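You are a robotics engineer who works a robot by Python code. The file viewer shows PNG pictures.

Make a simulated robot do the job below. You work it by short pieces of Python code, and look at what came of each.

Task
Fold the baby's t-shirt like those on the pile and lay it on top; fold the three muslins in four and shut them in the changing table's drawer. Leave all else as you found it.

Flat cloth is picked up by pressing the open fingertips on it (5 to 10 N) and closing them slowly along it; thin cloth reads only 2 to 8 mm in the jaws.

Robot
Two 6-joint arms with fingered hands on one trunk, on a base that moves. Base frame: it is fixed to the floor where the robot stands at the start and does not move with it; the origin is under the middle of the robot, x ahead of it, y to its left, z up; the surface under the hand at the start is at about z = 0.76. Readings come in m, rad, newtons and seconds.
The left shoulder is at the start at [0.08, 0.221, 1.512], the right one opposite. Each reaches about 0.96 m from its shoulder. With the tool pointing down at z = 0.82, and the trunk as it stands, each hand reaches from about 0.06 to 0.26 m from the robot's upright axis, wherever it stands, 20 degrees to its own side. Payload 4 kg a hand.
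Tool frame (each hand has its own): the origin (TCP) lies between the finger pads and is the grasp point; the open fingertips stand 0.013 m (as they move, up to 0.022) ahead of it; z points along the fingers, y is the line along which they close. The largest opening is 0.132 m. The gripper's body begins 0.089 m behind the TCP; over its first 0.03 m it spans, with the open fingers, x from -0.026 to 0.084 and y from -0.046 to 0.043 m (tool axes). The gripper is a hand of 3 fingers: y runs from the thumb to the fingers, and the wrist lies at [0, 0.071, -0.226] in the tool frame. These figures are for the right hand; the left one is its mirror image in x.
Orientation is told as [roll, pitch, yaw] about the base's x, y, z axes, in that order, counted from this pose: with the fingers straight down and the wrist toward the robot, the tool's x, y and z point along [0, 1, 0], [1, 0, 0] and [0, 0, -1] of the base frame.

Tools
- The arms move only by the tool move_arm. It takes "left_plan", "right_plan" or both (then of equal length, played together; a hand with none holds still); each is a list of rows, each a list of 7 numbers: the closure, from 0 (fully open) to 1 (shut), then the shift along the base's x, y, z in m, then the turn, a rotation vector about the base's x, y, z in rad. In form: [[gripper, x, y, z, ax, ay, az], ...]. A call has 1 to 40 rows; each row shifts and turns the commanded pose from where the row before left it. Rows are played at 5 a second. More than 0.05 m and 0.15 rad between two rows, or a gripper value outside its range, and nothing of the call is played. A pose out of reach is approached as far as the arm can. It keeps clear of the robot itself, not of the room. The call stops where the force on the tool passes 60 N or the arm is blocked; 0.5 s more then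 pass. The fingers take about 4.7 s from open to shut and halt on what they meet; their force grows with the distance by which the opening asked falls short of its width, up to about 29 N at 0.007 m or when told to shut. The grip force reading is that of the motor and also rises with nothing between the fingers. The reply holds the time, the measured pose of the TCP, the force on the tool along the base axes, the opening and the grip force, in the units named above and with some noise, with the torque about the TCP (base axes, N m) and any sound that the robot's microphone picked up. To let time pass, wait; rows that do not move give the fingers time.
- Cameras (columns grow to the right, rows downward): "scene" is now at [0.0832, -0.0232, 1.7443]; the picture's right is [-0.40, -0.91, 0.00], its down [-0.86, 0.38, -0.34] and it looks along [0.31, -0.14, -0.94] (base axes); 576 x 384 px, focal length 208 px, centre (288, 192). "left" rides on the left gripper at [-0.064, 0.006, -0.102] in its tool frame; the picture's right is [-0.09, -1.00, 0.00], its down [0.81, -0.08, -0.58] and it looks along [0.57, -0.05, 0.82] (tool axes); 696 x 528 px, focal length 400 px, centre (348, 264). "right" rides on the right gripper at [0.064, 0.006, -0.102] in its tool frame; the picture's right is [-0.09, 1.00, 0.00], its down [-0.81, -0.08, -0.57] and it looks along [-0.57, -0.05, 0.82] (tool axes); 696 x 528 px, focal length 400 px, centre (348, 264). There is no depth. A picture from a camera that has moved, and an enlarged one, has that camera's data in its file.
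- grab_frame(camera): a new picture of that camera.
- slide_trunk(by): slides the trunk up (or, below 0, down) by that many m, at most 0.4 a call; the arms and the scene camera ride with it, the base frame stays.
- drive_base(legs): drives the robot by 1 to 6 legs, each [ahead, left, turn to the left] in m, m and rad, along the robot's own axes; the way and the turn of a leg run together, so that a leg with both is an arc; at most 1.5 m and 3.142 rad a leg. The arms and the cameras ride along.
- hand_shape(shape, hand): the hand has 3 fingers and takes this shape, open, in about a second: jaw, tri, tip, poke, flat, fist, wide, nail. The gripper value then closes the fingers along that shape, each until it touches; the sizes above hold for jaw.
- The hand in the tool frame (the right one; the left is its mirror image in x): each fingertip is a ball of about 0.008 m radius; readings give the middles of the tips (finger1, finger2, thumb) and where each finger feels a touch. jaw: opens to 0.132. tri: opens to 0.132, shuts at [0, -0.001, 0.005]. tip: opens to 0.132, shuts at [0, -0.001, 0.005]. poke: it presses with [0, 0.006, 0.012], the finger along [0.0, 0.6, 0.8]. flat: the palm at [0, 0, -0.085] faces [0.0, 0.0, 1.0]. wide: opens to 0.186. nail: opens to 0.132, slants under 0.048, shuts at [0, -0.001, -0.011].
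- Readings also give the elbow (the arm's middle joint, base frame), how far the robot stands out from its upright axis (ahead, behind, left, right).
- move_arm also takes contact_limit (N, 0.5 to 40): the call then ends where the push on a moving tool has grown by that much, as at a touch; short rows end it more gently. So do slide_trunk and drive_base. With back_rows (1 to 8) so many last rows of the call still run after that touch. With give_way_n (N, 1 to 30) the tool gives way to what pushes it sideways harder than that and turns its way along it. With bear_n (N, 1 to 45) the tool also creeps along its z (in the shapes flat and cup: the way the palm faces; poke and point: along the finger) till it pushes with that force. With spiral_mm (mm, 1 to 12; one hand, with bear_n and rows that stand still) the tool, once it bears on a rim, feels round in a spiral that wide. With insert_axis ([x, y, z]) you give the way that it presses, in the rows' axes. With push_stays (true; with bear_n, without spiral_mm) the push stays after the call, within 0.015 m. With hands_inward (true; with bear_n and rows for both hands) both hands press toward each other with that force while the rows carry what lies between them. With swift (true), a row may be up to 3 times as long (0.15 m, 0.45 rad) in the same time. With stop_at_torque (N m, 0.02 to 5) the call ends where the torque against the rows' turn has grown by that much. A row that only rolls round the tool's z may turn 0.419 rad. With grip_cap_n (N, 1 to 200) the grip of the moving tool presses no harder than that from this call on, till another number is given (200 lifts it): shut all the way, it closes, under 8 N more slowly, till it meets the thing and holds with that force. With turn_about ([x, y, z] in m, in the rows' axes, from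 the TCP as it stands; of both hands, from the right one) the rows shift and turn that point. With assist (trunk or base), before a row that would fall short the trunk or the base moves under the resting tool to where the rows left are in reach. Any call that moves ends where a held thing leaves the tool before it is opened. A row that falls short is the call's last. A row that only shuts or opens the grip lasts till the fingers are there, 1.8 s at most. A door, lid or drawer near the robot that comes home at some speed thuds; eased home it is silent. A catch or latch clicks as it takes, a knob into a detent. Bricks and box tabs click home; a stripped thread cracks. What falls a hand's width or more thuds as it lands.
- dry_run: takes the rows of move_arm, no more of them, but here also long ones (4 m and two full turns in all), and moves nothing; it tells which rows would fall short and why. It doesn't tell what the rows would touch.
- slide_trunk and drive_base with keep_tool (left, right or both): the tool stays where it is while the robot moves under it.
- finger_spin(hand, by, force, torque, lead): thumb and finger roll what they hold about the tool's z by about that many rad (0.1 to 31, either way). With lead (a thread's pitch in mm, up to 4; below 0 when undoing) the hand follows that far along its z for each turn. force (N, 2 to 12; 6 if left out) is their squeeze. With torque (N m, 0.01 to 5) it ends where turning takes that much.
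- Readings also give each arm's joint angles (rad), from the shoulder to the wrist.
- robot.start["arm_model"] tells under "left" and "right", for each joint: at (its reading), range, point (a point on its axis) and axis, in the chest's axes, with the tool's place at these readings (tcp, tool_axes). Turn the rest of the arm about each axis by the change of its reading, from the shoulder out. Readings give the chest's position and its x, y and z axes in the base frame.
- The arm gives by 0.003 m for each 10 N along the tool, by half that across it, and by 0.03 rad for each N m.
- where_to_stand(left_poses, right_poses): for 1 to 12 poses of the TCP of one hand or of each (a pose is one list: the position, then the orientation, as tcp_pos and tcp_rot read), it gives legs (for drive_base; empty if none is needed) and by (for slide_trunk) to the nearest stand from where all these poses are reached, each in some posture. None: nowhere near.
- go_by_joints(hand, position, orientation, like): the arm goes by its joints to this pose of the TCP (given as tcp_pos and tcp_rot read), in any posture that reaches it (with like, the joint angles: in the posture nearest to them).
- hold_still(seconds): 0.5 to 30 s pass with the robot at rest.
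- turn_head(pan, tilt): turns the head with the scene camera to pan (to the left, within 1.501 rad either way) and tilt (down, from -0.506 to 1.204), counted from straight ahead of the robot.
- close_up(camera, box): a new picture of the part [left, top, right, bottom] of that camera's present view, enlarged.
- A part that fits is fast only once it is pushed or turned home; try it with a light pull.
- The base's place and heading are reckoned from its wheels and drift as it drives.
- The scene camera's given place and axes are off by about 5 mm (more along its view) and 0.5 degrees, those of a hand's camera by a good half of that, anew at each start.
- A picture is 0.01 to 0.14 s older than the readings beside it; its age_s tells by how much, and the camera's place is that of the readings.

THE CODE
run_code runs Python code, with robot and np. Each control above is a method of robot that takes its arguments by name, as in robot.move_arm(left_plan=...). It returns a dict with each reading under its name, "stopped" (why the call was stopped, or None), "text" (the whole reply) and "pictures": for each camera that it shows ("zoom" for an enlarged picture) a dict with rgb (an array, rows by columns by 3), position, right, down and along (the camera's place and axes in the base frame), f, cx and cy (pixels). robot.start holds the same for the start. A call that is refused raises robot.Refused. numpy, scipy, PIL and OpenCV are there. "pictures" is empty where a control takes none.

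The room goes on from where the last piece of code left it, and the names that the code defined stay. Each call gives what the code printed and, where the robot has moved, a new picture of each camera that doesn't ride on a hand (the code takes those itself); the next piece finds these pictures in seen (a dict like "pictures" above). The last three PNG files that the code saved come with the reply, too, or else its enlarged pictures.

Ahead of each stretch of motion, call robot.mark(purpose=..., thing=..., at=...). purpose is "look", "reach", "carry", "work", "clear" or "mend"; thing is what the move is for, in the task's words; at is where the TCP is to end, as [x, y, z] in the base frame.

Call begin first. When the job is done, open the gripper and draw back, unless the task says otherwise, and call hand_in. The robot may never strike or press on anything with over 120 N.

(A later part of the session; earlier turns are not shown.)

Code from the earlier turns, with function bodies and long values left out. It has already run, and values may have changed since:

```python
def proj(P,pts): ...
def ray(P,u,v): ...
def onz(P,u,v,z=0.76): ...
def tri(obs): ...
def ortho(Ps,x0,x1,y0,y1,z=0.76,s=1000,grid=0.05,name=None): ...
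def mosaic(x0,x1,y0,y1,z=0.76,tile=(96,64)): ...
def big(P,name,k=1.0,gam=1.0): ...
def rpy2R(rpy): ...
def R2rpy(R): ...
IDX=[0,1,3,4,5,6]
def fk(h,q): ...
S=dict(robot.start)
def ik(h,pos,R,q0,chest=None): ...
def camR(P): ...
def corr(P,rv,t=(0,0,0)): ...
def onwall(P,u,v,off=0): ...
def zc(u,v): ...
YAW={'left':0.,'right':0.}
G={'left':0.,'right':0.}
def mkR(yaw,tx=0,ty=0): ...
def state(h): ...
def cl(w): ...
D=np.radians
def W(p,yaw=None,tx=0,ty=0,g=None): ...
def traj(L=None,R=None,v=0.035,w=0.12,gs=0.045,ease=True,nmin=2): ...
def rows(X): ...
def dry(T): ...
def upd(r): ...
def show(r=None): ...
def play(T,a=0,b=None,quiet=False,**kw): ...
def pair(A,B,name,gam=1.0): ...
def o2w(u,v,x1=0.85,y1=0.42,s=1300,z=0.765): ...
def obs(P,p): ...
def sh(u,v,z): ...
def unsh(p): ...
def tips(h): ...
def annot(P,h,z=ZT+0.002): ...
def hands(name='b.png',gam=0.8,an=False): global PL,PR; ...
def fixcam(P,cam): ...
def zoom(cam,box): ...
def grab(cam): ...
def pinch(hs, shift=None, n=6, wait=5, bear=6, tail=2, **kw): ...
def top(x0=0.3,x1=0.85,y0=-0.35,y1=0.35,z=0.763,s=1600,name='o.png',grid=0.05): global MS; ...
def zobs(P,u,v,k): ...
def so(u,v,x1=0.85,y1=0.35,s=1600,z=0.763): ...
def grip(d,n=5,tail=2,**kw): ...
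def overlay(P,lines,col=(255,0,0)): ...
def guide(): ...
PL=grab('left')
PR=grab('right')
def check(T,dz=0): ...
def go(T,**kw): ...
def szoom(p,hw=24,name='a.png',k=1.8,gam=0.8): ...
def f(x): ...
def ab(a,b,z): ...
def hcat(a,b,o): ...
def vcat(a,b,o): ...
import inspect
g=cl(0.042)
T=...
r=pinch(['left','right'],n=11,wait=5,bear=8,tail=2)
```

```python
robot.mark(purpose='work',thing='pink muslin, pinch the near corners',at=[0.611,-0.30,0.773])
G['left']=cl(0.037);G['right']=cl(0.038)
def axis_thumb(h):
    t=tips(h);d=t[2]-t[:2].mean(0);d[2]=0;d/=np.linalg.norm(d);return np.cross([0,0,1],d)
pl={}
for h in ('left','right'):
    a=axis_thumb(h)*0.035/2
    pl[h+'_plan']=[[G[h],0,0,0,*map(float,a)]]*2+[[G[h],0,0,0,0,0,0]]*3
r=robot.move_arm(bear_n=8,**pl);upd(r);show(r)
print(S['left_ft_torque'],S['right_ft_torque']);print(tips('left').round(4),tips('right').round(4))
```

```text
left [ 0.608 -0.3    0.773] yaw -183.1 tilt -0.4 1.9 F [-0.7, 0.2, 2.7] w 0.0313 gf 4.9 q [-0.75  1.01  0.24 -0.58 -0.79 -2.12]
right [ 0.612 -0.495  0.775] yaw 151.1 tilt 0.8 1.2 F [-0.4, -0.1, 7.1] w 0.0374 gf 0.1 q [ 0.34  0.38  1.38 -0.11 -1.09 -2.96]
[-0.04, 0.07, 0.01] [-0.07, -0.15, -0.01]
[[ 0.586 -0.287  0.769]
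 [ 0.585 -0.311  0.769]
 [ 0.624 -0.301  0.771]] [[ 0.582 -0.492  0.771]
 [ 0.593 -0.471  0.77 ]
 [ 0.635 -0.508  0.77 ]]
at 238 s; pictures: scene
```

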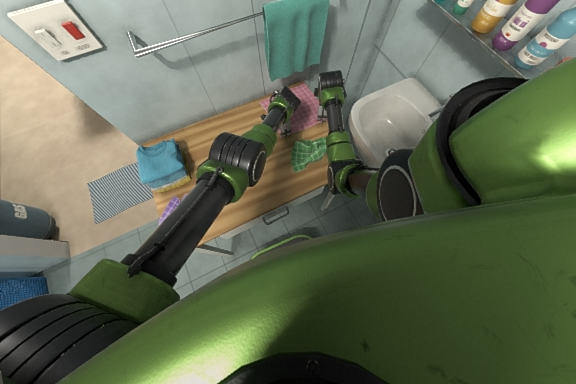

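```python
print(r['text'])
hands('b.png')
```

```text
clock: 238.0
left_tcp_pos: [0.608, -0.2998, 0.773]
left_tcp_rot: [0.009, -0.033, 3.087]
left_force: [-0.7, 0.2, 2.7]
left_ft_torque: [-0.04, 0.07, 0.01]
left_width: 0.0313
left_grip_force: 4.9
left_shape: jaw
left_fingertips: [[-0.012, 0.0221, 0.0044], [0.0122, 0.0223, 0.0043], [0.0007, -0.016, 0.0015]]
left_joint angles: [-0.747, 1.011, 0.0, 0.241, -0.581, -0.794, -2.122]
left_elbow: [0.316, -0.08, 1.145]
left hand out of reach, approached as far as the arm can: row 2 (row 2: the arm is stretched; short by 0.0 m and 0.017 rad)
right_tcp_pos: [0.6116, -0.4954, 0.7755]
right_tcp_rot: [-0.002, -0.025, 2.637]
right_force: [-0.4, -0.1, 7.1]
right_ft_torque: [-0.07, -0.15, -0.01]
right_width: 0.0374
right_grip_force: 0.1
right_shape: jaw
right_fingertips: [[0.012, 0.0275, 0.0053], [-0.0119, 0.0277, 0.0066], [0.0, -0.0271, 0.0048]]
right_joint angles: [0.335, 0.377, 0.0, 1.379, -0.113, -1.091, -2.96]
right_elbow: [0.23, -0.349, 0.977]
left joints allow a turn about the tool's z of: [0.524, 0.0]
right joints allow a turn about the tool's z of: [2.443, 0.0]
trunk travel left (down, up): [-0.564, 0.276]
robot x, y, heading: [-0.0097, -0.0695, -0.005]
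stands out: [0.69, 0.29, 0.32, 0.5]
chest position: [-0.011, -0.0703, 1.3121]
chest axes: [[1.0, -0.006, -0.0008], [0.006, 1.0, 0.0006], [0.0008, -0.0006, 1.0]]
head pan, tilt: [-0.415, 1.223]
at 238 s; pictures: b.png
```

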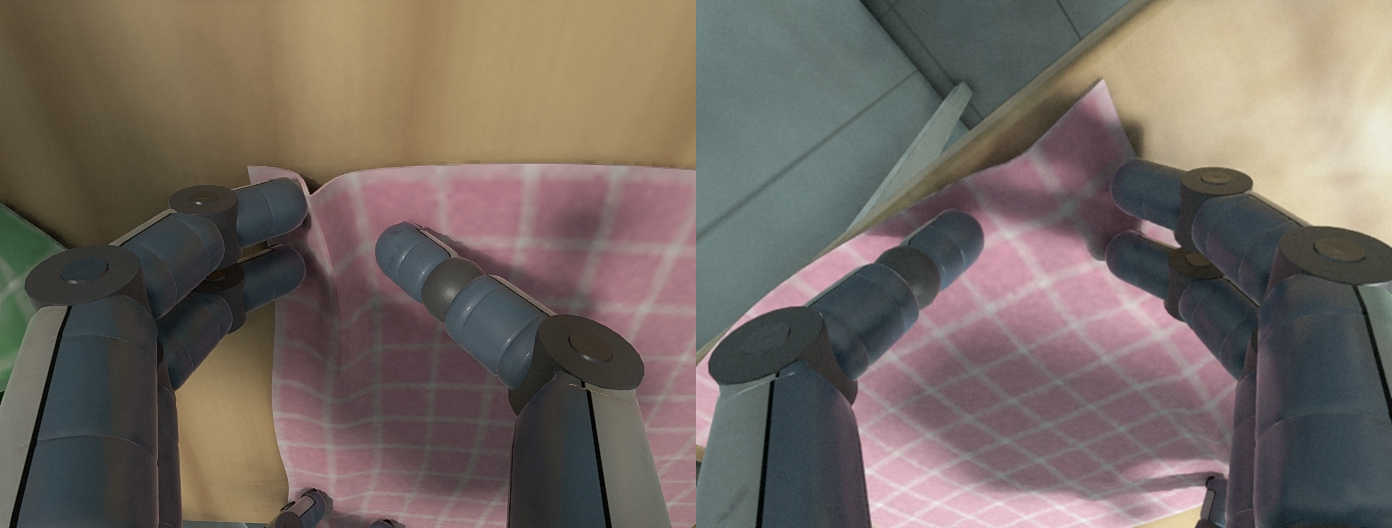

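```python
G['left']=cl(0.031);G['right']=cl(0.037)
r=pinch(['left','right'],n=10,wait=0,bear=7,tail=2)
print([l for l in r['text'].split('\n') if 'row' in l or 'touch' in l or 'feel' in l]);print(S['left_ft_torque'],S['right_ft_torque'])
hands('b.png')
```

```text
left [ 0.607 -0.3    0.774] yaw -183.1 tilt -0.4 1.7 F [-0.2, -0.5, 10.8] w 0.0139 gf 0.0 q [-0.75  0.98  0.3  -0.57 -0.82 -2.14]
right [ 0.611 -0.495  0.773] yaw 151.2 tilt 0.9 1.5 F [-1.4, 0.3, 10.5] w 0.0096 gf 0.5 q [ 0.34  0.38  1.37 -0.11 -1.09 -2.96]
['left_touch: [-, -, [-0.0035, -0.0152, 0.014]]', 'left hand out of reach, approached as far as the arm can: row 6 (row 6: the arm is stretched; short by 0.0 m and 0.0 rad)']
[0.0, 0.08, 0.02] [0.05, -0.03, 0.02]
at 245 s; pictures: scene, b.png
```

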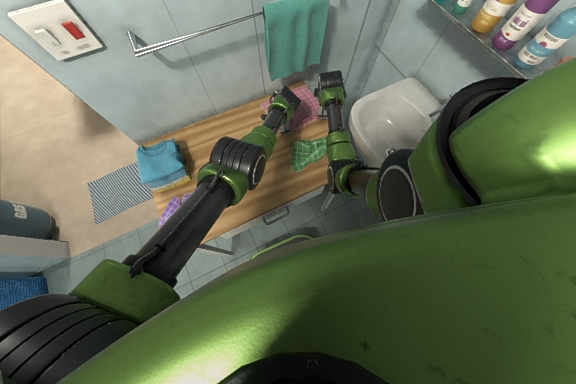

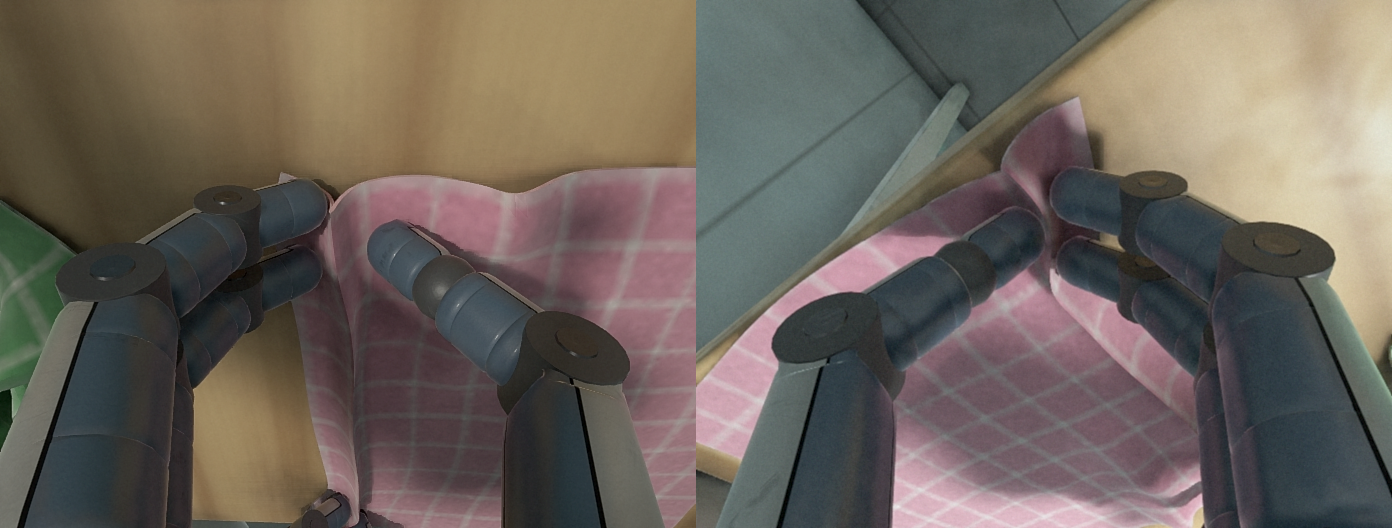

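```python
G['left']=cl(0.012);G['right']=cl(0.009)
r=grip({'left':1.0,'right':1.0},n=3,tail=2)
print([l for l in r['text'].split('\n') if 'row' in l or 'touch' in l or 'feel' in l]);print(S['left_ft_torque'],S['right_ft_torque'])
hands('b.png')
```

```text
left [ 0.607 -0.299  0.772] yaw -183.1 tilt -0.4 1.9 F [0.5, -1.2, 5.7] w 0.0096 gf 29.2 q [-0.75  0.98  0.3  -0.57 -0.82 -2.14]
right [ 0.611 -0.494  0.772] yaw 151.2 tilt 1.1 1.6 F [-1.5, 2.1, 7.7] w 0.0078 gf 28.8 q [ 0.34  0.38  1.37 -0.11 -1.09 -2.96]
[]
[-0.13, 0.2, 0.0] [0.08, 0.02, 0.05]
at 246 s; pictures: scene, b.png
```

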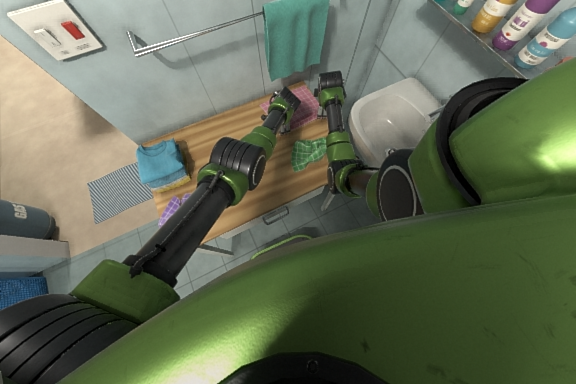

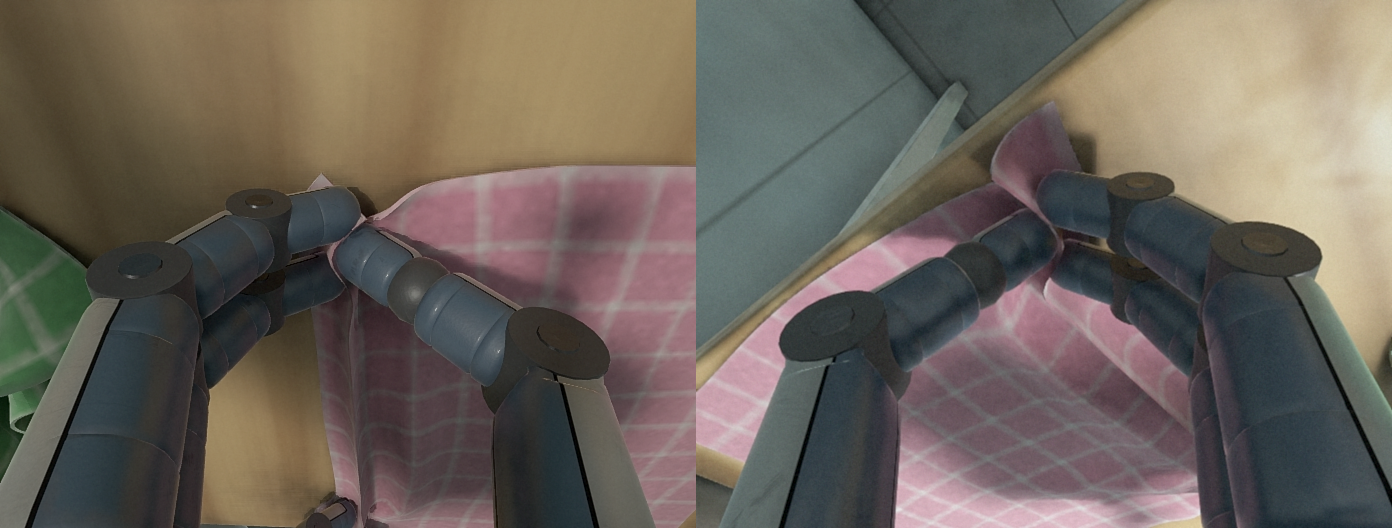

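```python
print(IDX)
for j in robot.start['arm_model']['right']['joints'] if 'joints' in robot.start['arm_model']['right'] else [robot.start['arm_model']['right']]: print(j)
def feas(h,p,yaw,tx=0,ty=0,dz=0,dx=0,dy=0,q0=None):
    q=np.array(S[h+'_joint angles']) if q0 is None else q0;ch=np.array(S['chest position'])+[dx,dy,dz]
    s0=state(h);x1=np.array([*p,D(yaw),D(tx),D(ty)])
    for t in np.linspace(0,1,8)[1:]:
        x=s0[:6]+(x1-s0[:6])*t;q,e=ik(h,x[:3],mkR(*x[3:6]),q,ch)
    return e,q[IDX].round(2)
for dz,dx in ((0,0),(0.1,0),(0.2,0),(0,-0.1),(0.1,-0.1)):
  print('dz',dz,'dx',dx)
  for x,z in ((0.31,1.0),(0.46,0.85),(0.34,0.785)):
    print(' ',x,z,'L %.3f %s'%feas('left',(x,-0.02,z),-180,dz=dz,dx=dx),'R %.3f %s'%feas('right',(x,-0.215,z),151,dz=dz,dx=dx))
```

```text
[0, 1, 3, 4, 5, 6]
{'at': [0.4105, 0.18832, 0.0, 1.15872, -0.28431, -1.98723, -0.43947], 'range': [[-1.8675, 1.8675], [-1.15192, 2.16421], [0.0, 0.0], [0.03491, 2.56563], [-2.86234, 2.86234], [-2.00713, 2.00713], [-3.00197, 3.00197]], 'point': [[0.0776, -0.22, 0.1038], [0.0778, -0.2201, 0.0002], [0.0972, -0.2285, -0.1103], [0.1769, -0.2632, -0.3609], [0.2671, -0.3024, -0.4221], [0.4751, -0.3929, -0.4733], [0.4302, -0.393, -0.527]], 'axis': [[0.0015, -0.0005, -1.0], [-0.3991, -0.9169, -0.0001], [0.0, 0.0, 0.0], [-0.3991, -0.9169, -0.0001], [0.8944, -0.3892, -0.2204], [-0.3264, -0.9048, 0.2735], [-0.6415, -0.0005, -0.7671]], 'slides': [False, False, False, False, False, False, False], 'tcp': [0.4048, -0.3931, -0.699], 'tool_axes': [[0.0, 1.0, -0.0006], [1.0, 0.0, 0.0017], [0.0017, -0.0006, -1.0]]}
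dz 0 dx 0
  0.31 1.0 L 0.022 [-0.78  0.03  2.57 -0.54 -2.01 -2.74] R 0.050 [-0.54 -0.05  2.57 -0.7  -2.01 -2.58]
  0.46 0.85 L 0.000 [-0.48  0.03  2.06 -0.31 -1.46 -2.72] R 0.000 [-0.33 -0.01  2.1  -0.49 -1.58 -2.45]
  0.34 0.785 L 0.000 [-0.7  -0.3   2.18 -0.44 -1.34 -2.46] R 0.000 [-0.48 -0.37  2.23 -0.57 -1.45 -2.21]
dz 0.1 dx 0
  0.31 1.0 L 0.000 [-0.78 -0.22  2.48 -0.48 -1.71 -2.56] R 0.000 [-0.55 -0.31  2.55 -0.61 -1.8  -2.37]
  0.46 0.85 L 0.194 [-0.52  0.92  0.03 -0.59 -0.79 -2.24] R 0.000 [-0.33 -0.08  1.88 -0.51 -1.32 -2.31]
  0.34 0.785 L 0.216 [-0.81  0.69  0.03 -0.93 -0.84 -1.66] R 0.000 [-0.48 -0.38  1.95 -0.61 -1.21 -2.04]
dz 0.2 dx 0
  0.31 1.0 L 0.293 [-0.88  0.87  0.03 -0.74 -1.18 -1.89] R 0.000 [-0.55 -0.44  2.32 -0.59 -1.5  -2.17]
  0.46 0.85 L 0.138 [-0.52  0.75  0.03 -0.85 -0.53 -1.93] R 0.000 [-0.33 -0.07  1.58 -0.57 -1.07 -2.15]
  0.34 0.785 L 0.144 [-0.78  0.52  0.03 -1.29 -0.61 -1.24] R 0.000 [-0.48 -0.31  1.6  -0.7  -0.98 -1.85]
dz 0 dx -0.1
  0.31 1.0 L 0.307 [-0.57  1.35  0.03 -0.41 -1.44 -2.52] R 0.009 [-0.38  0.14  2.45 -0.58 -2.01 -2.68]
  0.46 0.85 L 0.171 [-0.39  1.15  0.03 -0.37 -0.91 -2.56] R 0.000 [-0.25  0.23  1.8  -0.46 -1.5  -2.48]
  0.34 0.785 L 0.222 [-0.55  0.96  0.03 -0.56 -0.91 -2.27] R 0.000 [-0.34 -0.11  2.02 -0.51 -1.42 -2.35]
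dz 0.1 dx -0.1
  0.31 1.0 L 0.283 [-0.59  1.15  0.03 -0.47 -1.23 -2.4 ] R 0.000 [-0.38 -0.06  2.32 -0.53 -1.75 -2.5 ]
  0.46 0.85 L 0.133 [-0.39  0.98  0.03 -0.48 -0.66 -2.41] R 0.000 [-0.25  0.18  1.58 -0.48 -1.25 -2.35]
  0.34 0.785 L 0.170 [-0.55  0.79  0.03 -0.77 -0.64 -2.01] R 0.000 [-0.34 -0.13  1.74 -0.55 -1.16 -2.19]
at 246 s; pictures: none, as the robot has not moved
```

```python
def feas(h,p,yaw,tx=0,ty=0,dz=0,dx=0,dy=0):
    best=None
    ch=np.array(S['chest position'])+[dx,dy,dz]
    for q6 in (-2.3,0,2.3):
        q=np.array([0,0.1,0,1.7,0,-1.3,q6])
        q,e=ik(h,p,mkR(D(yaw),D(tx),D(ty)),q,ch)
        if best is None or e<best[0]-1e-4: best=(e,q[IDX].round(2))
    return best
for dz,dx in ((0.1,0),(0.13,0),(0.16,0)):
  print('dz',dz,'dx',dx)
  for x,z in ((0.30,1.0),(0.47,0.85),(0.34,0.785)):
    print(' ',x,z,'L %.3f %s'%feas('left',(x,-0.02,z),-180,dz=dz,dx=dx),'R %.3f %s'%feas('right',(x,-0.215,z),151,dz=dz,dx=dx))
```

```text
dz 0.1 dx 0
  0.3 1.0 L 0.000 [-0.81 -0.24  2.5  -0.49 -1.72 -2.54] R 0.001 [-0.57 -0.33  2.57 -0.62 -1.8  -2.35]
  0.47 0.85 L 0.000 [-0.47 -0.02  1.82 -0.32 -1.18 -2.64] R 0.000 [-0.32 -0.05  1.85 -0.51 -1.31 -2.32]
  0.34 0.785 L 0.000 [-0.7  -0.31  1.9  -0.49 -1.07 -2.31] R 0.000 [-0.48 -0.38  1.95 -0.61 -1.21 -2.04]
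dz 0.13 dx 0
  0.3 1.0 L 0.000 [-0.81 -0.3   2.44 -0.49 -1.62 -2.48] R 0.000 [-0.57 -0.39  2.51 -0.61 -1.71 -2.28]
  0.47 0.85 L 0.000 [-0.47 -0.02  1.73 -0.34 -1.09 -2.6 ] R 0.000 [-0.32 -0.06  1.77 -0.52 -1.24 -2.27]
  0.34 0.785 L 0.000 [-0.7  -0.3   1.8  -0.52 -1.   -2.26] R 0.000 [-0.48 -0.36  1.85 -0.63 -1.14 -1.99]
dz 0.16 dx 0
  0.3 1.0 L 0.000 [-0.81 -0.33  2.37 -0.49 -1.52 -2.43] R 0.000 [-0.57 -0.43  2.44 -0.6  -1.62 -2.22]
  0.47 0.85 L 0.000 [-0.47 -0.02  1.65 -0.35 -1.01 -2.57] R 0.000 [-0.32 -0.06  1.68 -0.54 -1.16 -2.23]
  0.34 0.785 L 0.000 [-0.7  -0.28  1.7  -0.55 -0.93 -2.21] R 0.000 [-0.48 -0.35  1.75 -0.66 -1.07 -1.93]
at 246 s; pictures: none, as the robot has not moved
```

```python
robot.mark(purpose='carry',thing='pink muslin, to the front middle of the table',at=[0.33,-0.115,1.02])
T=traj(L=[W((0.603,-0.299,0.81),-183),W((0.595,-0.296,0.90),-182)],R=[W((0.607,-0.494,0.81),151),W((0.599,-0.493,0.90),151)])
r=go(T)
if not r['stopped'] and S['left_width']>0.004 and S['right_width']>0.004:
    r=robot.slide_trunk(by=0.13);upd(r);show(r)
    T=traj(L=[W((0.56,-0.15,1.03),-181),W((0.44,-0.03,1.025),-180),W((0.33,-0.017,1.02),-180)],R=[W((0.56,-0.348,1.03),151),W((0.44,-0.228,1.025),151),W((0.333,-0.215,1.02),151)],v=0.03)
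    dry(T);r=go(T)
hands('b.png')
```

```text
left rows 6 err 0.001@0 qmin [-0.77  0.8   0.21 -0.59 -1.29 -2.4 ] qmax [-0.75  1.02  1.02 -0.47 -0.78 -2.11] dq 0.24 wrist x 0.53..0.54
right rows 6 err 0.000@5 qmin [ 0.33  0.37  1.36 -0.12 -1.41 -3.  ] qmax [ 0.34  0.42  1.69 -0.11 -1.09 -2.96] dq 0.08 wrist x 0.54..0.56
left [ 0.595 -0.296  0.897] yaw -182.3 tilt -0.0 -0.1 F [1.2, -3.6, -0.3] w 0.0087 gf 29.3 q [-0.77  0.79  1.03 -0.46 -1.3  -2.4 ]
right [ 0.598 -0.492  0.895] yaw 150.9 tilt 0.2 0.1 F [-0.3, 3.8, 0.0] w 0.0075 gf 28.6 q [ 0.34  0.41  1.7  -0.1  -1.41 -3.  ]
left [ 0.596 -0.296  1.027] yaw -181.8 tilt 0.0 0.0 F [0.9, -4.3, -0.2] w 0.0087 gf 29.0 q [-0.77  0.79  1.03 -0.47 -1.3  -2.39]
right [ 0.598 -0.493  1.024] yaw 150.9 tilt 0.2 0.2 F [-0.6, 3.8, -0.1] w 0.0075 gf 29.2 q [ 0.34  0.41  1.69 -0.1  -1.41 -3.  ]
every row is in reach
left fingertips at the last pose, as now bent (base frame): [[0.325, -0.004, 1.018], [0.323, -0.028, 1.017], [0.335, -0.016, 1.02]]
right fingertips at the last pose, as now bent (base frame): [[0.322, -0.224, 1.02], [0.333, -0.202, 1.019], [0.338, -0.219, 1.022]]
left rows 17 err 0.000@15 qmin [-0.77 -0.21  1.01 -0.47 -1.66 -2.73] qmax [-0.52  0.8   2.44 -0.33 -1.29 -2.39] dq 0.13 wrist x 0.26..0.53
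right rows 17 err 0.000@15 qmin [-0.5  -0.27  1.68 -0.58 -1.76 -3.  ] qmax [ 0.34  0.41  2.49 -0.11 -1.41 -2.39] dq 0.07 wrist x 0.27..0.54
left [ 0.33  -0.016  1.022] yaw -180.3 tilt 0.3 -0.0 F [1.1, -5.4, 0.4] w 0.0087 gf 29.4 q [-0.72 -0.21  2.44 -0.44 -1.66 -2.6 ]
right [ 0.333 -0.214  1.022] yaw 151.0 tilt 0.0 -0.2 F [-0.3, 5.2, 0.2] w 0.0075 gf 28.6 q [-0.51 -0.27  2.49 -0.59 -1.76 -2.39]
at 255 s; pictures: scene, b.png
```

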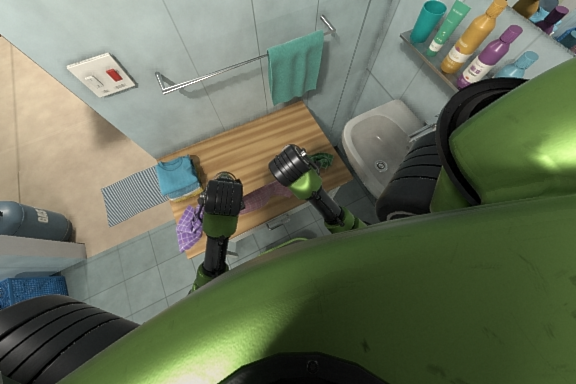

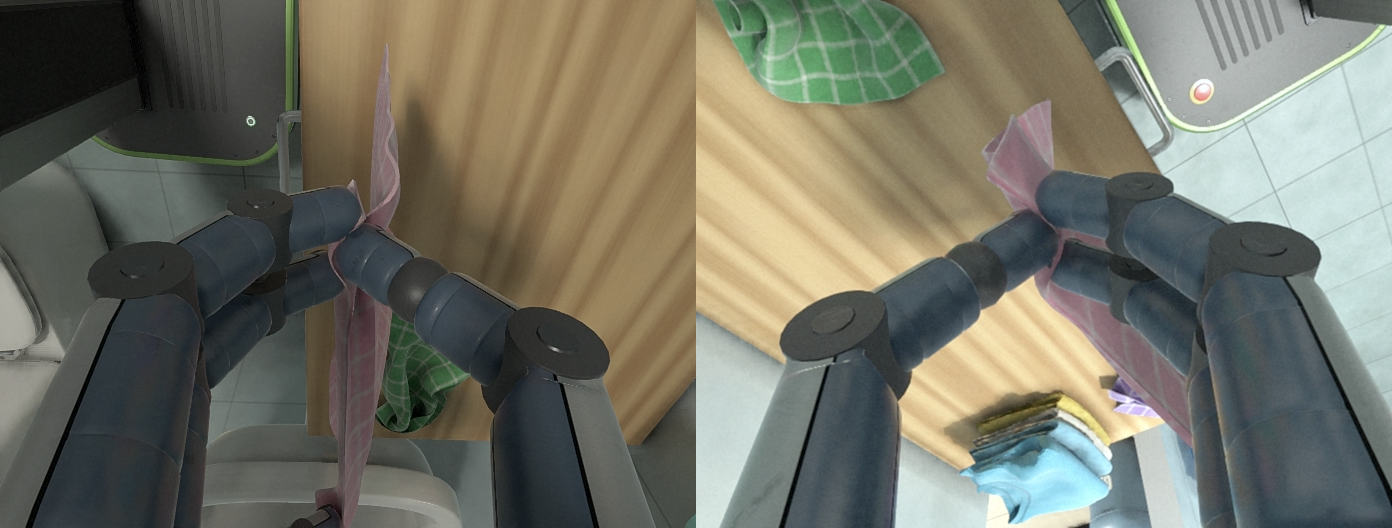

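```python
def ray(P,u,v):
    d=np.array(P['along'])+(u-P['cx'])/P['f']*np.array(P['right'])+(v-P['cy'])/P['f']*np.array(P['down']);return np.array(P['position']),d/np.linalg.norm(d)
o,d=ray(PL,387,44)
for z in (0.78,0.79,0.80,0.81,0.82): print((o+d*(z-o[2])/d[2]).round(3))
Z=szoom([0.34,-0.115,0.88],hw=48,name='a.png',k=1.8)
```

```text
[0.355 0.016 0.78 ]
[0.354 0.017 0.79 ]
[0.353 0.018 0.8  ]
[0.352 0.019 0.81 ]
[0.351 0.02  0.82 ]
at 257 s; pictures: a.png
```

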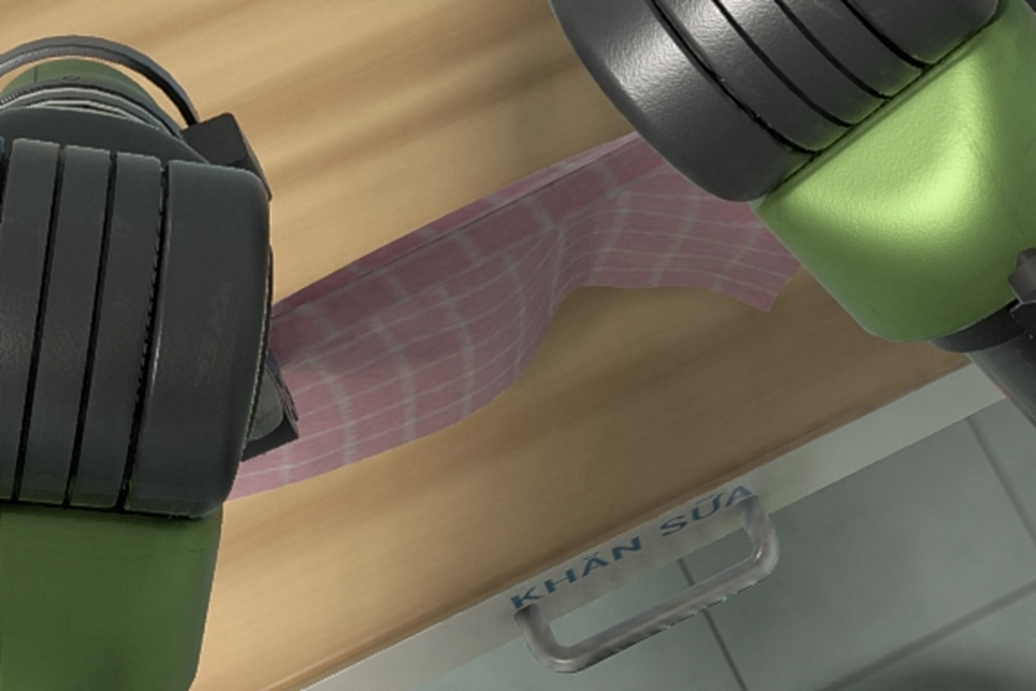

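```python
robot.mark(purpose='work',thing='pink muslin, lay the lower half for the first fold',at=[0.495,-0.115,0.84])
pts=[(0.322,0.995),(0.352,0.955),(0.425,0.892),(0.497,0.84)]
T=traj(L=[W((x,-0.018,z),-180) for x,z in pts],R=[W((x+0.004,-0.212,z),151) for x,z in pts],v=0.022)
r=go(T)
hands('b.png')
top(0.25,0.65,-0.35,0.12,0.763,2000,'o.png')
```

```text
left rows 14 err 0.000@0 qmin [-0.74 -0.27  1.63 -0.45 -1.66 -2.63] qmax [-0.44  0.04  2.44 -0.32 -1.05 -2.52] dq 0.08 wrist x 0.25..0.43
right rows 14 err 0.000@0 qmin [-0.52 -0.33  1.65 -0.58 -1.76 -2.39] qmax [-0.3   0.02  2.49 -0.52 -1.2  -2.27] dq 0.08 wrist x 0.27..0.44
left [ 0.496 -0.018  0.84 ] yaw -179.9 tilt -0.3 -0.0 F [0.5, -2.6, 0.1] w 0.0087 gf 28.6 q [-0.44  0.03  1.65 -0.32 -1.05 -2.63]
right [ 0.5   -0.213  0.84 ] yaw 151.0 tilt -0.4 0.2 F [-0.6, 3.2, 0.1] w 0.0075 gf 28.8 q [-0.3   0.02  1.66 -0.52 -1.2  -2.27]
at 261 s; pictures: scene, b.png, o.png
```

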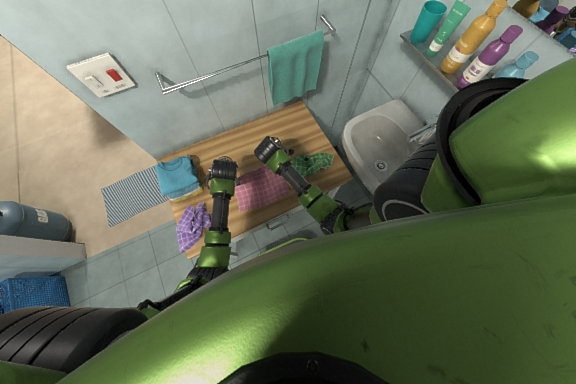

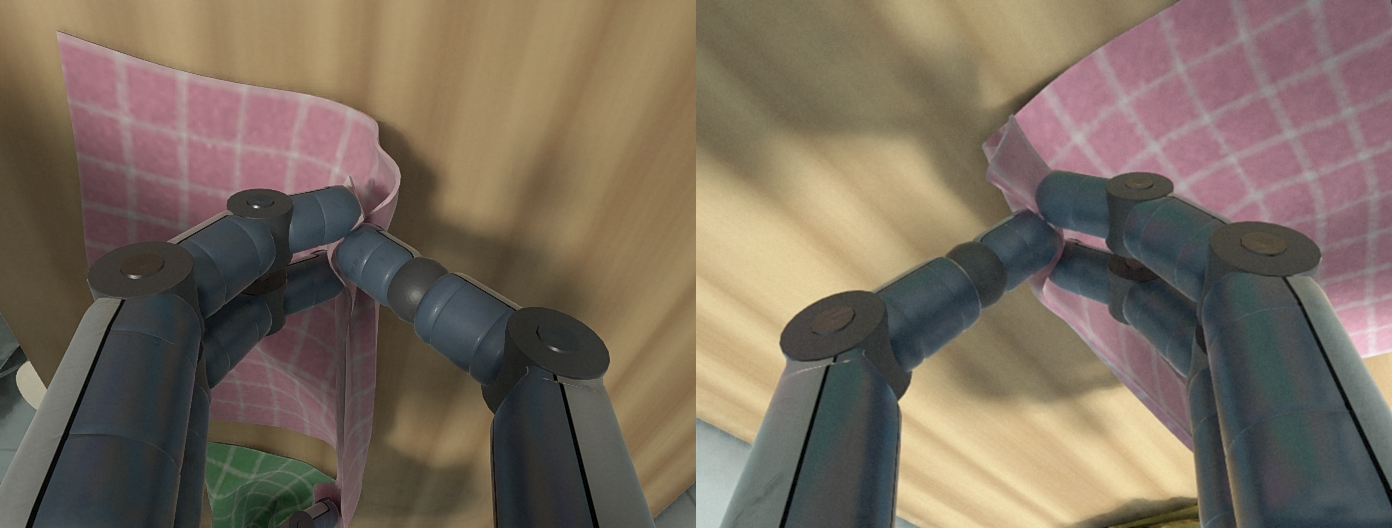

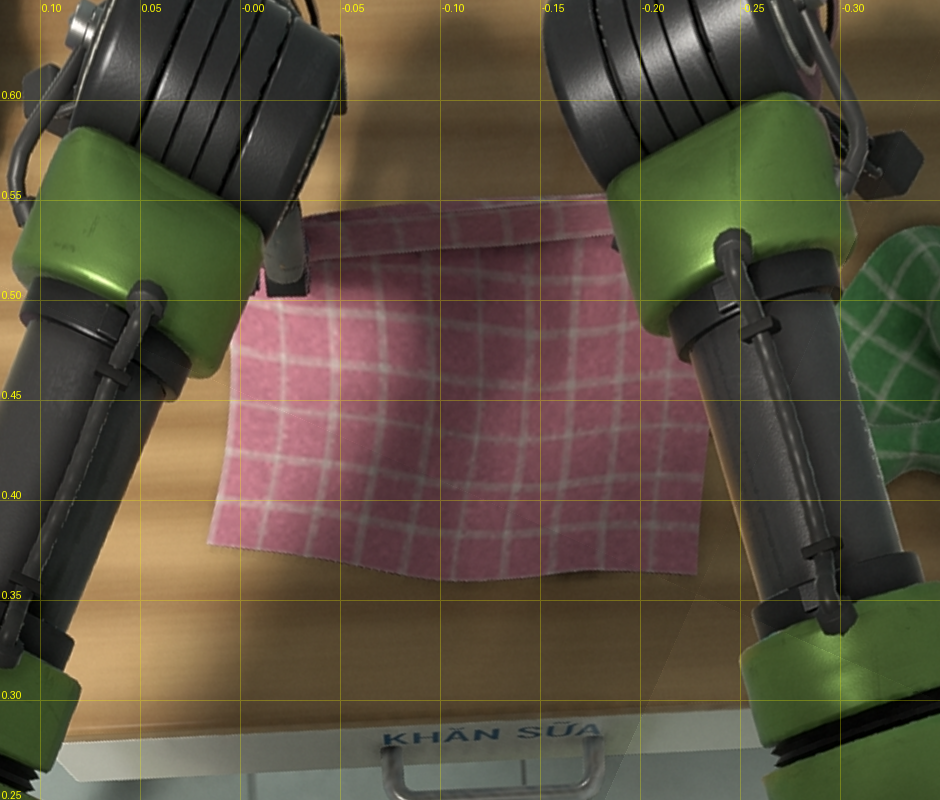

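```python
robot.mark(purpose='work',thing='pink muslin, first fold',at=[0.402,-0.11,0.79])
T=traj(L=[W((0.46,-0.016,0.842),-180),W((0.425,-0.013,0.818),-180),W((0.404,-0.012,0.790),-180)],R=[W((0.46,-0.21,0.842),151),W((0.423,-0.207,0.818),151),W((0.400,-0.205,0.790),151)],v=0.02)
r=go(T)
hands('b.png')
top(0.25,0.65,-0.35,0.12,0.77,2000,'o.png')
```

```text
left rows 9 err 0.000@0 qmin [-0.55 -0.18  1.64 -0.42 -1.07 -2.63] qmax [-0.43  0.03  1.76 -0.32 -0.96 -2.45] dq 0.04 wrist x 0.33..0.43
right rows 9 err 0.000@0 qmin [-0.42 -0.21  1.65 -0.6  -1.23 -2.27] qmax [-0.3   0.02  1.79 -0.52 -1.14 -2.07] dq 0.04 wrist x 0.34..0.44
left [ 0.405 -0.013  0.788] yaw -179.9 tilt 0.2 -0.2 F [0.7, -1.1, 0.7] w 0.0087 gf 29.4 q [-0.55 -0.18  1.71 -0.44 -0.96 -2.44]
right [ 0.401 -0.205  0.791] yaw 151.1 tilt 0.1 -0.1 F [0.0, 1.3, 0.3] w 0.0072 gf 28.6 q [-0.42 -0.22  1.75 -0.6  -1.14 -2.08]
at 264 s; pictures: scene, b.png, o.png
```

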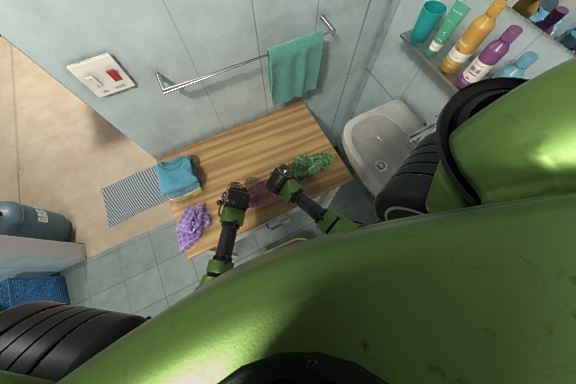

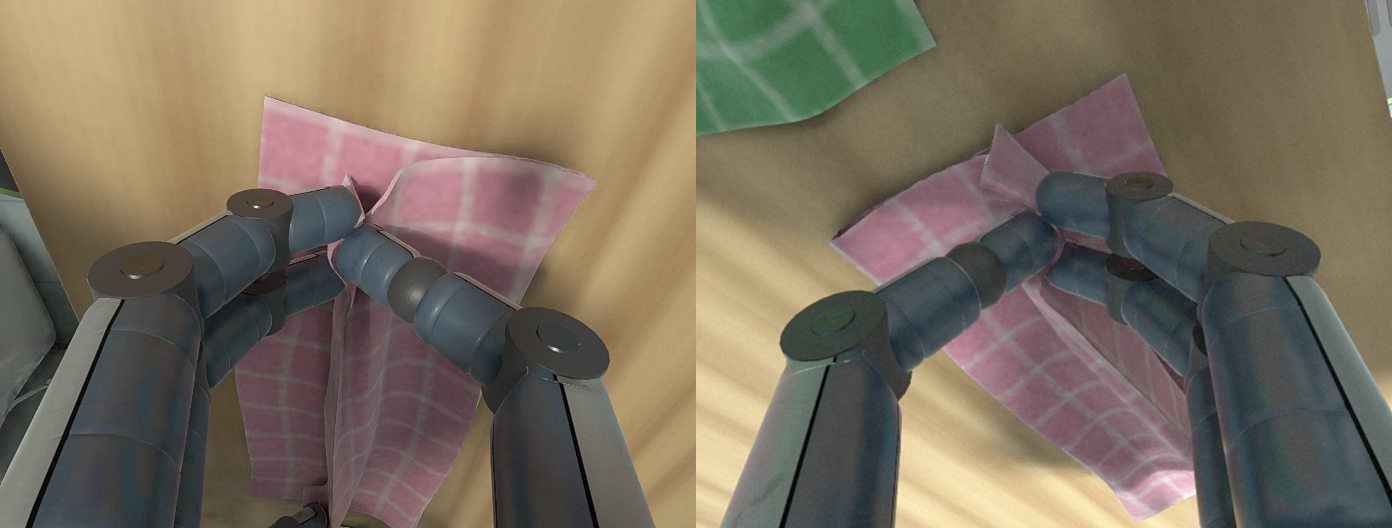

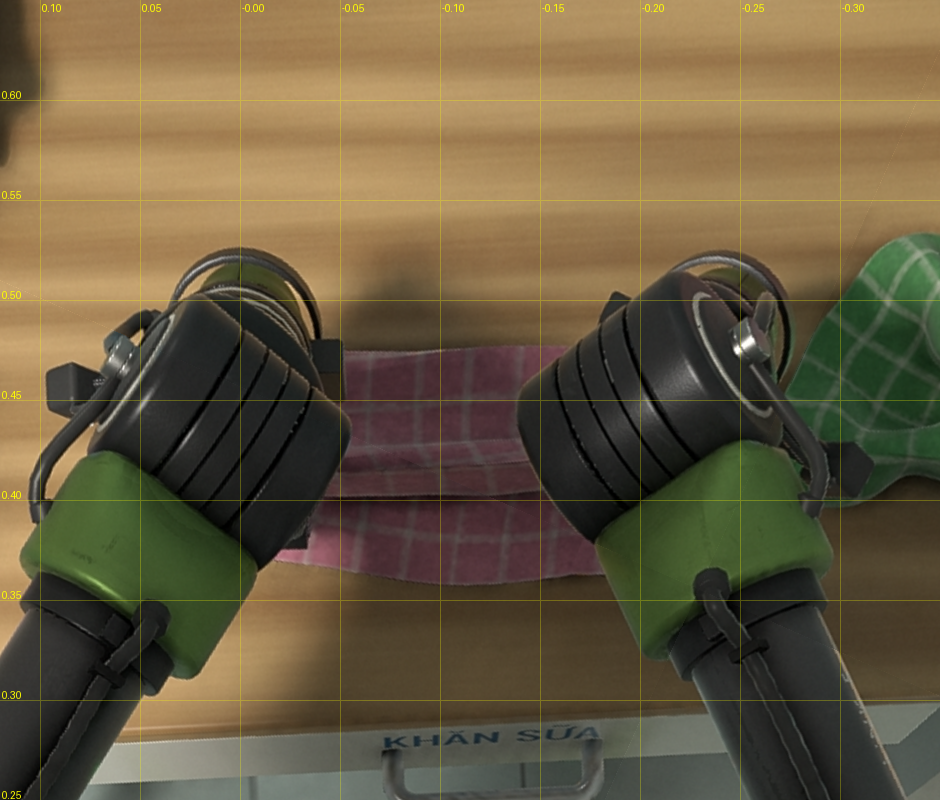

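```python
robot.mark(purpose='clear',thing='pink muslin',at=[0.41,-0.11,0.87])
T=traj(L=[W((0.403,-0.013,0.794),g=cl(0.022)),W((0.402,-0.013,0.806),g=cl(0.04)),W((0.405,-0.02,0.87),g=cl(0.042))],R=[W((0.399,-0.205,0.796),g=cl(0.022)),W((0.398,-0.205,0.808),g=cl(0.04)),W((0.405,-0.225,0.87),g=cl(0.042))],v=0.02,gs=0.035)
r=go(T)
hands('b.png')
top(0.25,0.65,-0.55,0.12,0.77,1600,'o.png')
```

```text
left rows 14 err 0.000@9 qmin [-0.57 -0.19  1.7  -0.43 -1.18 -2.53] qmax [-0.55 -0.17  1.94 -0.39 -0.96 -2.44] dq 0.06 wrist x 0.33..0.33
right rows 14 err 0.000@9 qmin [-0.42 -0.23  1.75 -0.6  -1.3  -2.27] qmax [-0.35 -0.21  1.99 -0.52 -1.14 -2.08] dq 0.06 wrist x 0.34..0.34
left [ 0.406 -0.019  0.87 ] yaw -179.9 tilt 0.2 -0.2 F [0.6, 0.1, 0.0] w 0.0415 gf 0.0 q [-0.57 -0.18  1.94 -0.39 -1.18 -2.53]
right [ 0.405 -0.227  0.869] yaw 151.0 tilt 0.1 -0.1 F [-0.2, -0.2, -0.5] w 0.0406 gf 0.0 q [-0.35 -0.24  2.   -0.52 -1.29 -2.27]
at 268 s; pictures: scene, b.png, o.png
```

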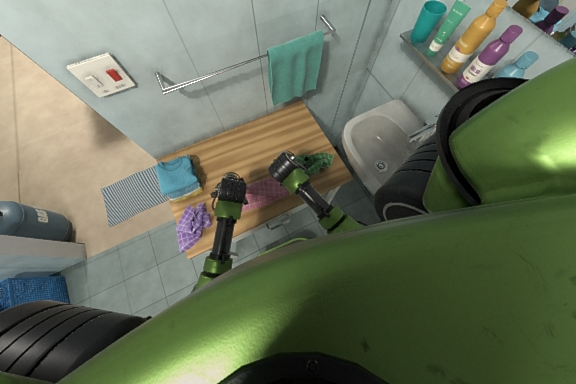

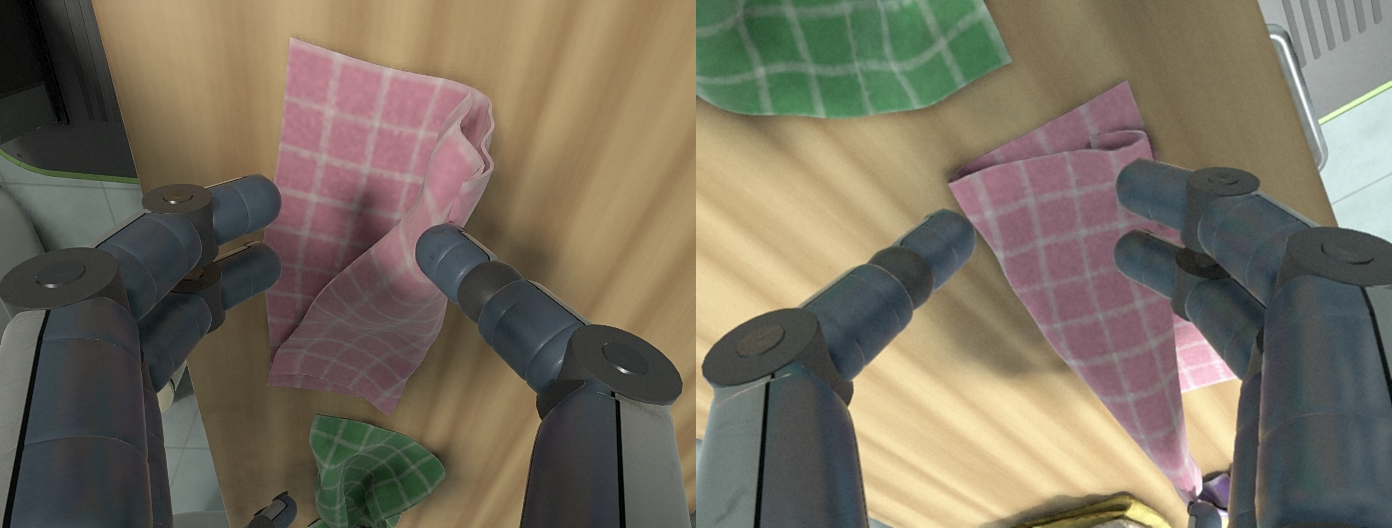

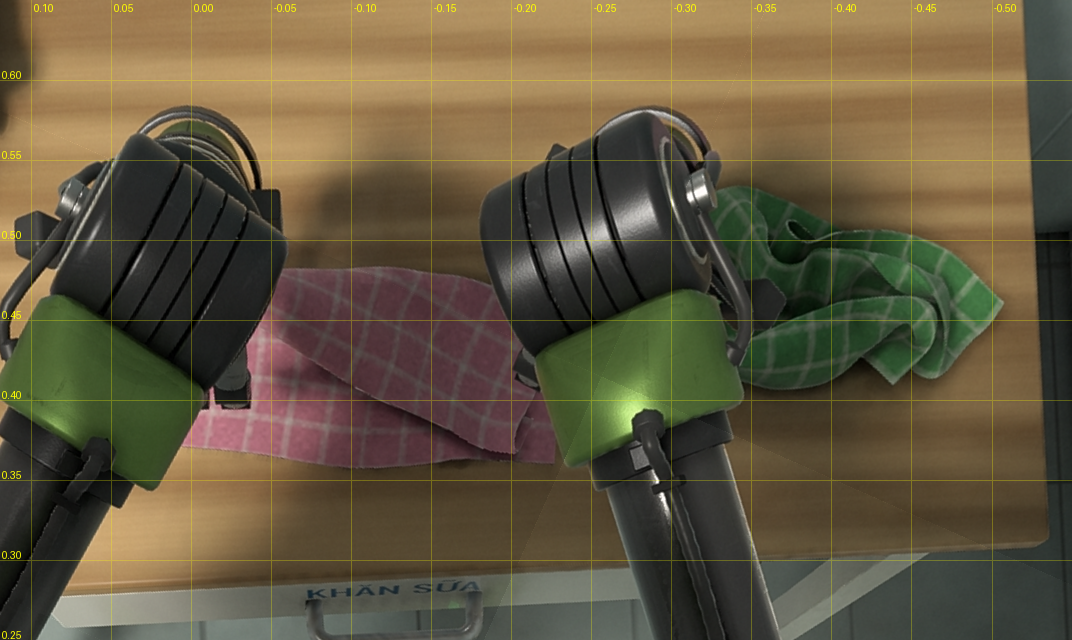

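```python
for t in tips('left'): print(t.round(3),proj(PR,t)[0].round(0))
Z1=zoom('left',[330,50,560,300]);big(Z1,'a.png',1.3,0.8)
Z2=zoom('right',[400,380,620,528]);big(Z2,'c.png',1.3,0.8)
print(S['left_touch'] if 'left_touch' in S else None, r['text'])
```

```text
[ 0.376 -0.008  0.865] [617. 491.]
[ 0.377 -0.032  0.865] [605. 474.]
[ 0.435 -0.02   0.866] [507. 512.]
[None, None, [-0.0035, -0.0152, 0.014]] clock: 267.4
left_tcp_pos: [0.4056, -0.0195, 0.8703]
left_tcp_rot: [-0.003, 0.003, -3.14]
left_force: [0.6, 0.1, 0.0]
left_ft_torque: [-0.02, 0.1, -0.01]
left_width: 0.0415
left_grip_force: 0.0
left_shape: jaw
left_fingertips: [[-0.0114, 0.0291, 0.0054], [0.0123, 0.0283, 0.0049], [0.0006, -0.0293, 0.0047]]
left_joint angles: [-0.569, -0.175, 0.0, 1.944, -0.393, -1.182, -2.527]
left_elbow: [0.046, 0.166, 1.066]
right_tcp_pos: [0.405, -0.2265, 0.8694]
right_tcp_rot: [-0.002, 0.0, 2.635]
right_force: [-0.2, -0.2, -0.5]
right_ft_torque: [0.0, -0.04, 0.0]
right_width: 0.0406
right_grip_force: 0.0
right_shape: jaw
right_fingertips: [[0.0118, 0.0287, 0.005], [-0.0119, 0.0297, 0.0048], [-0.0001, -0.0297, 0.0055]]
right_joint angles: [-0.349, -0.236, 0.0, 1.995, -0.524, -1.292, -2.269]
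right_elbow: [0.019, -0.308, 1.068]
left joints allow a turn about the tool's z of: [0.349, -1.396]
right joints allow a turn about the tool's z of: [1.047, -0.524]
trunk travel left (down, up): [-0.694, 0.146]
robot x, y, heading: [-0.0097, -0.0695, -0.005]
stands out: [0.49, 0.29, 0.32, 0.31]
chest position: [-0.0112, -0.0696, 1.4417]
chest axes: [[1.0, -0.006, -0.0006], [0.006, 1.0, 0.0001], [0.0006, -0.0001, 1.0]]
head pan, tilt: [-0.415, 1.223]
at 268 s; pictures: a.png, c.png
```

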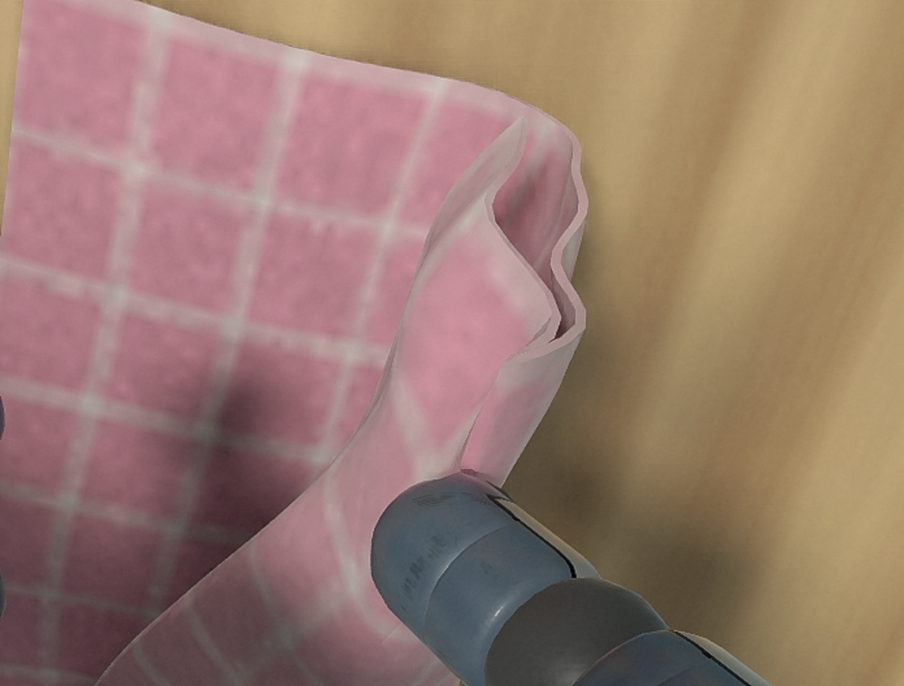

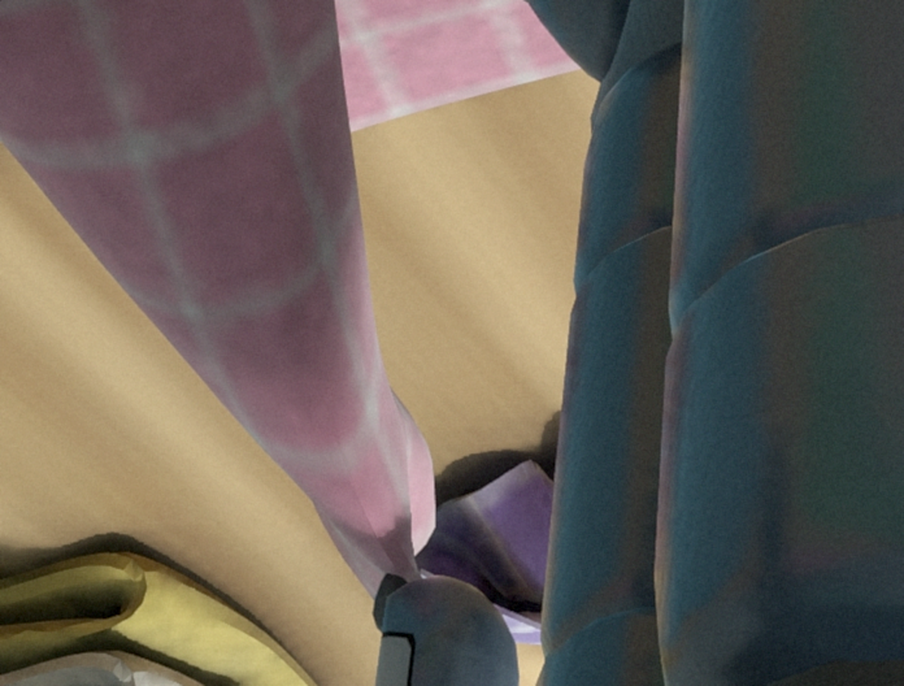

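```python
print('L bottom corner',onz(PL,291,38,0.763).round(3))
for nm,(u,v) in {'R bottom corner':(1127-696,81),'R fold end':(948-696,184),'R top corner':(1147-696,131),'R top edge':(1153-696,158)}.items(): print(nm,onz(PR,u,v,0.768).round(3))
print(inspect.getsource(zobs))
P_,u_,v_=zobs(Z1,522,118,1.3);o,d=ray(P_,u_,v_)
for z in (0.79,0.80,0.81,0.82,0.83): print((o+d*(z-o[2])/d[2]).round(3))
Z3=zoom('right',[230,60,490,255]);big(Z3,'a.png',1.3,0.8)
Z=szoom([0.42,-0.03,0.80],hw=30,name='c.png',k=1.6)
```

```text
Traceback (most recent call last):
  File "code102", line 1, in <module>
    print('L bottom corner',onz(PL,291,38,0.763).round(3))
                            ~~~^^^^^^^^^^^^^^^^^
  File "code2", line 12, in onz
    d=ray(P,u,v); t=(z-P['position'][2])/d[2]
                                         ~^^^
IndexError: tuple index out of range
at 268 s; pictures: none, as the robot has not moved
```

```python
def ray(P,u,v):
    d=np.array(P['along'])+(u-P['cx'])/P['f']*np.array(P['right'])+(v-P['cy'])/P['f']*np.array(P['down']);return d/np.linalg.norm(d)
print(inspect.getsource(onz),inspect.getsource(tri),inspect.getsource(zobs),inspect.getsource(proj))
print('L bottom corner',onz(PL,291,38,0.763).round(3))
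for nm,(u,v) in {'R bottom corner':(1127-696,81),'R fold end':(948-696,184),'R top corner':(1147-696,131),'R top edge':(1153-696,158)}.items(): print(nm,onz(PR,u,v,0.768).round(3))
for z in (0.79,0.80,0.81,0.82,0.83): print(onz(*zobs(Z1,522,118,1.3),z).round(3))
Z3=zoom('right',[230,60,490,255]);big(Z3,'a.png',1.3,0.8)
Z=szoom([0.42,-0.03,0.80],hw=30,name='c.png',k=1.6)
```

```text
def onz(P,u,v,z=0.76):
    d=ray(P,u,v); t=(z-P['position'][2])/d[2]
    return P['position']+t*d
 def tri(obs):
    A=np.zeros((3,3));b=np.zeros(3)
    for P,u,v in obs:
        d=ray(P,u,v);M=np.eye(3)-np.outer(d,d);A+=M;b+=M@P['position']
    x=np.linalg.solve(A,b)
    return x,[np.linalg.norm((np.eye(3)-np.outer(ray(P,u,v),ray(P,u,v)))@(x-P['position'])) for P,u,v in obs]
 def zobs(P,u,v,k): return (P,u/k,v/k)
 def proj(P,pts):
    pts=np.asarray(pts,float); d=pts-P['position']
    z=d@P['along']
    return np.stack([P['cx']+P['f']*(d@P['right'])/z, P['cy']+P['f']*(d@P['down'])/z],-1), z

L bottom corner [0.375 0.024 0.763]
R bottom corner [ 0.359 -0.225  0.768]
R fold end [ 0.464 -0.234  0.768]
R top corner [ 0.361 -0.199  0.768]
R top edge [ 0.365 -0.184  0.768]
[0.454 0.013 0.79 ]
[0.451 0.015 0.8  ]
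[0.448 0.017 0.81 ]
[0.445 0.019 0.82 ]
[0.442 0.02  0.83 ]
at 268 s; pictures: a.png, c.png
```

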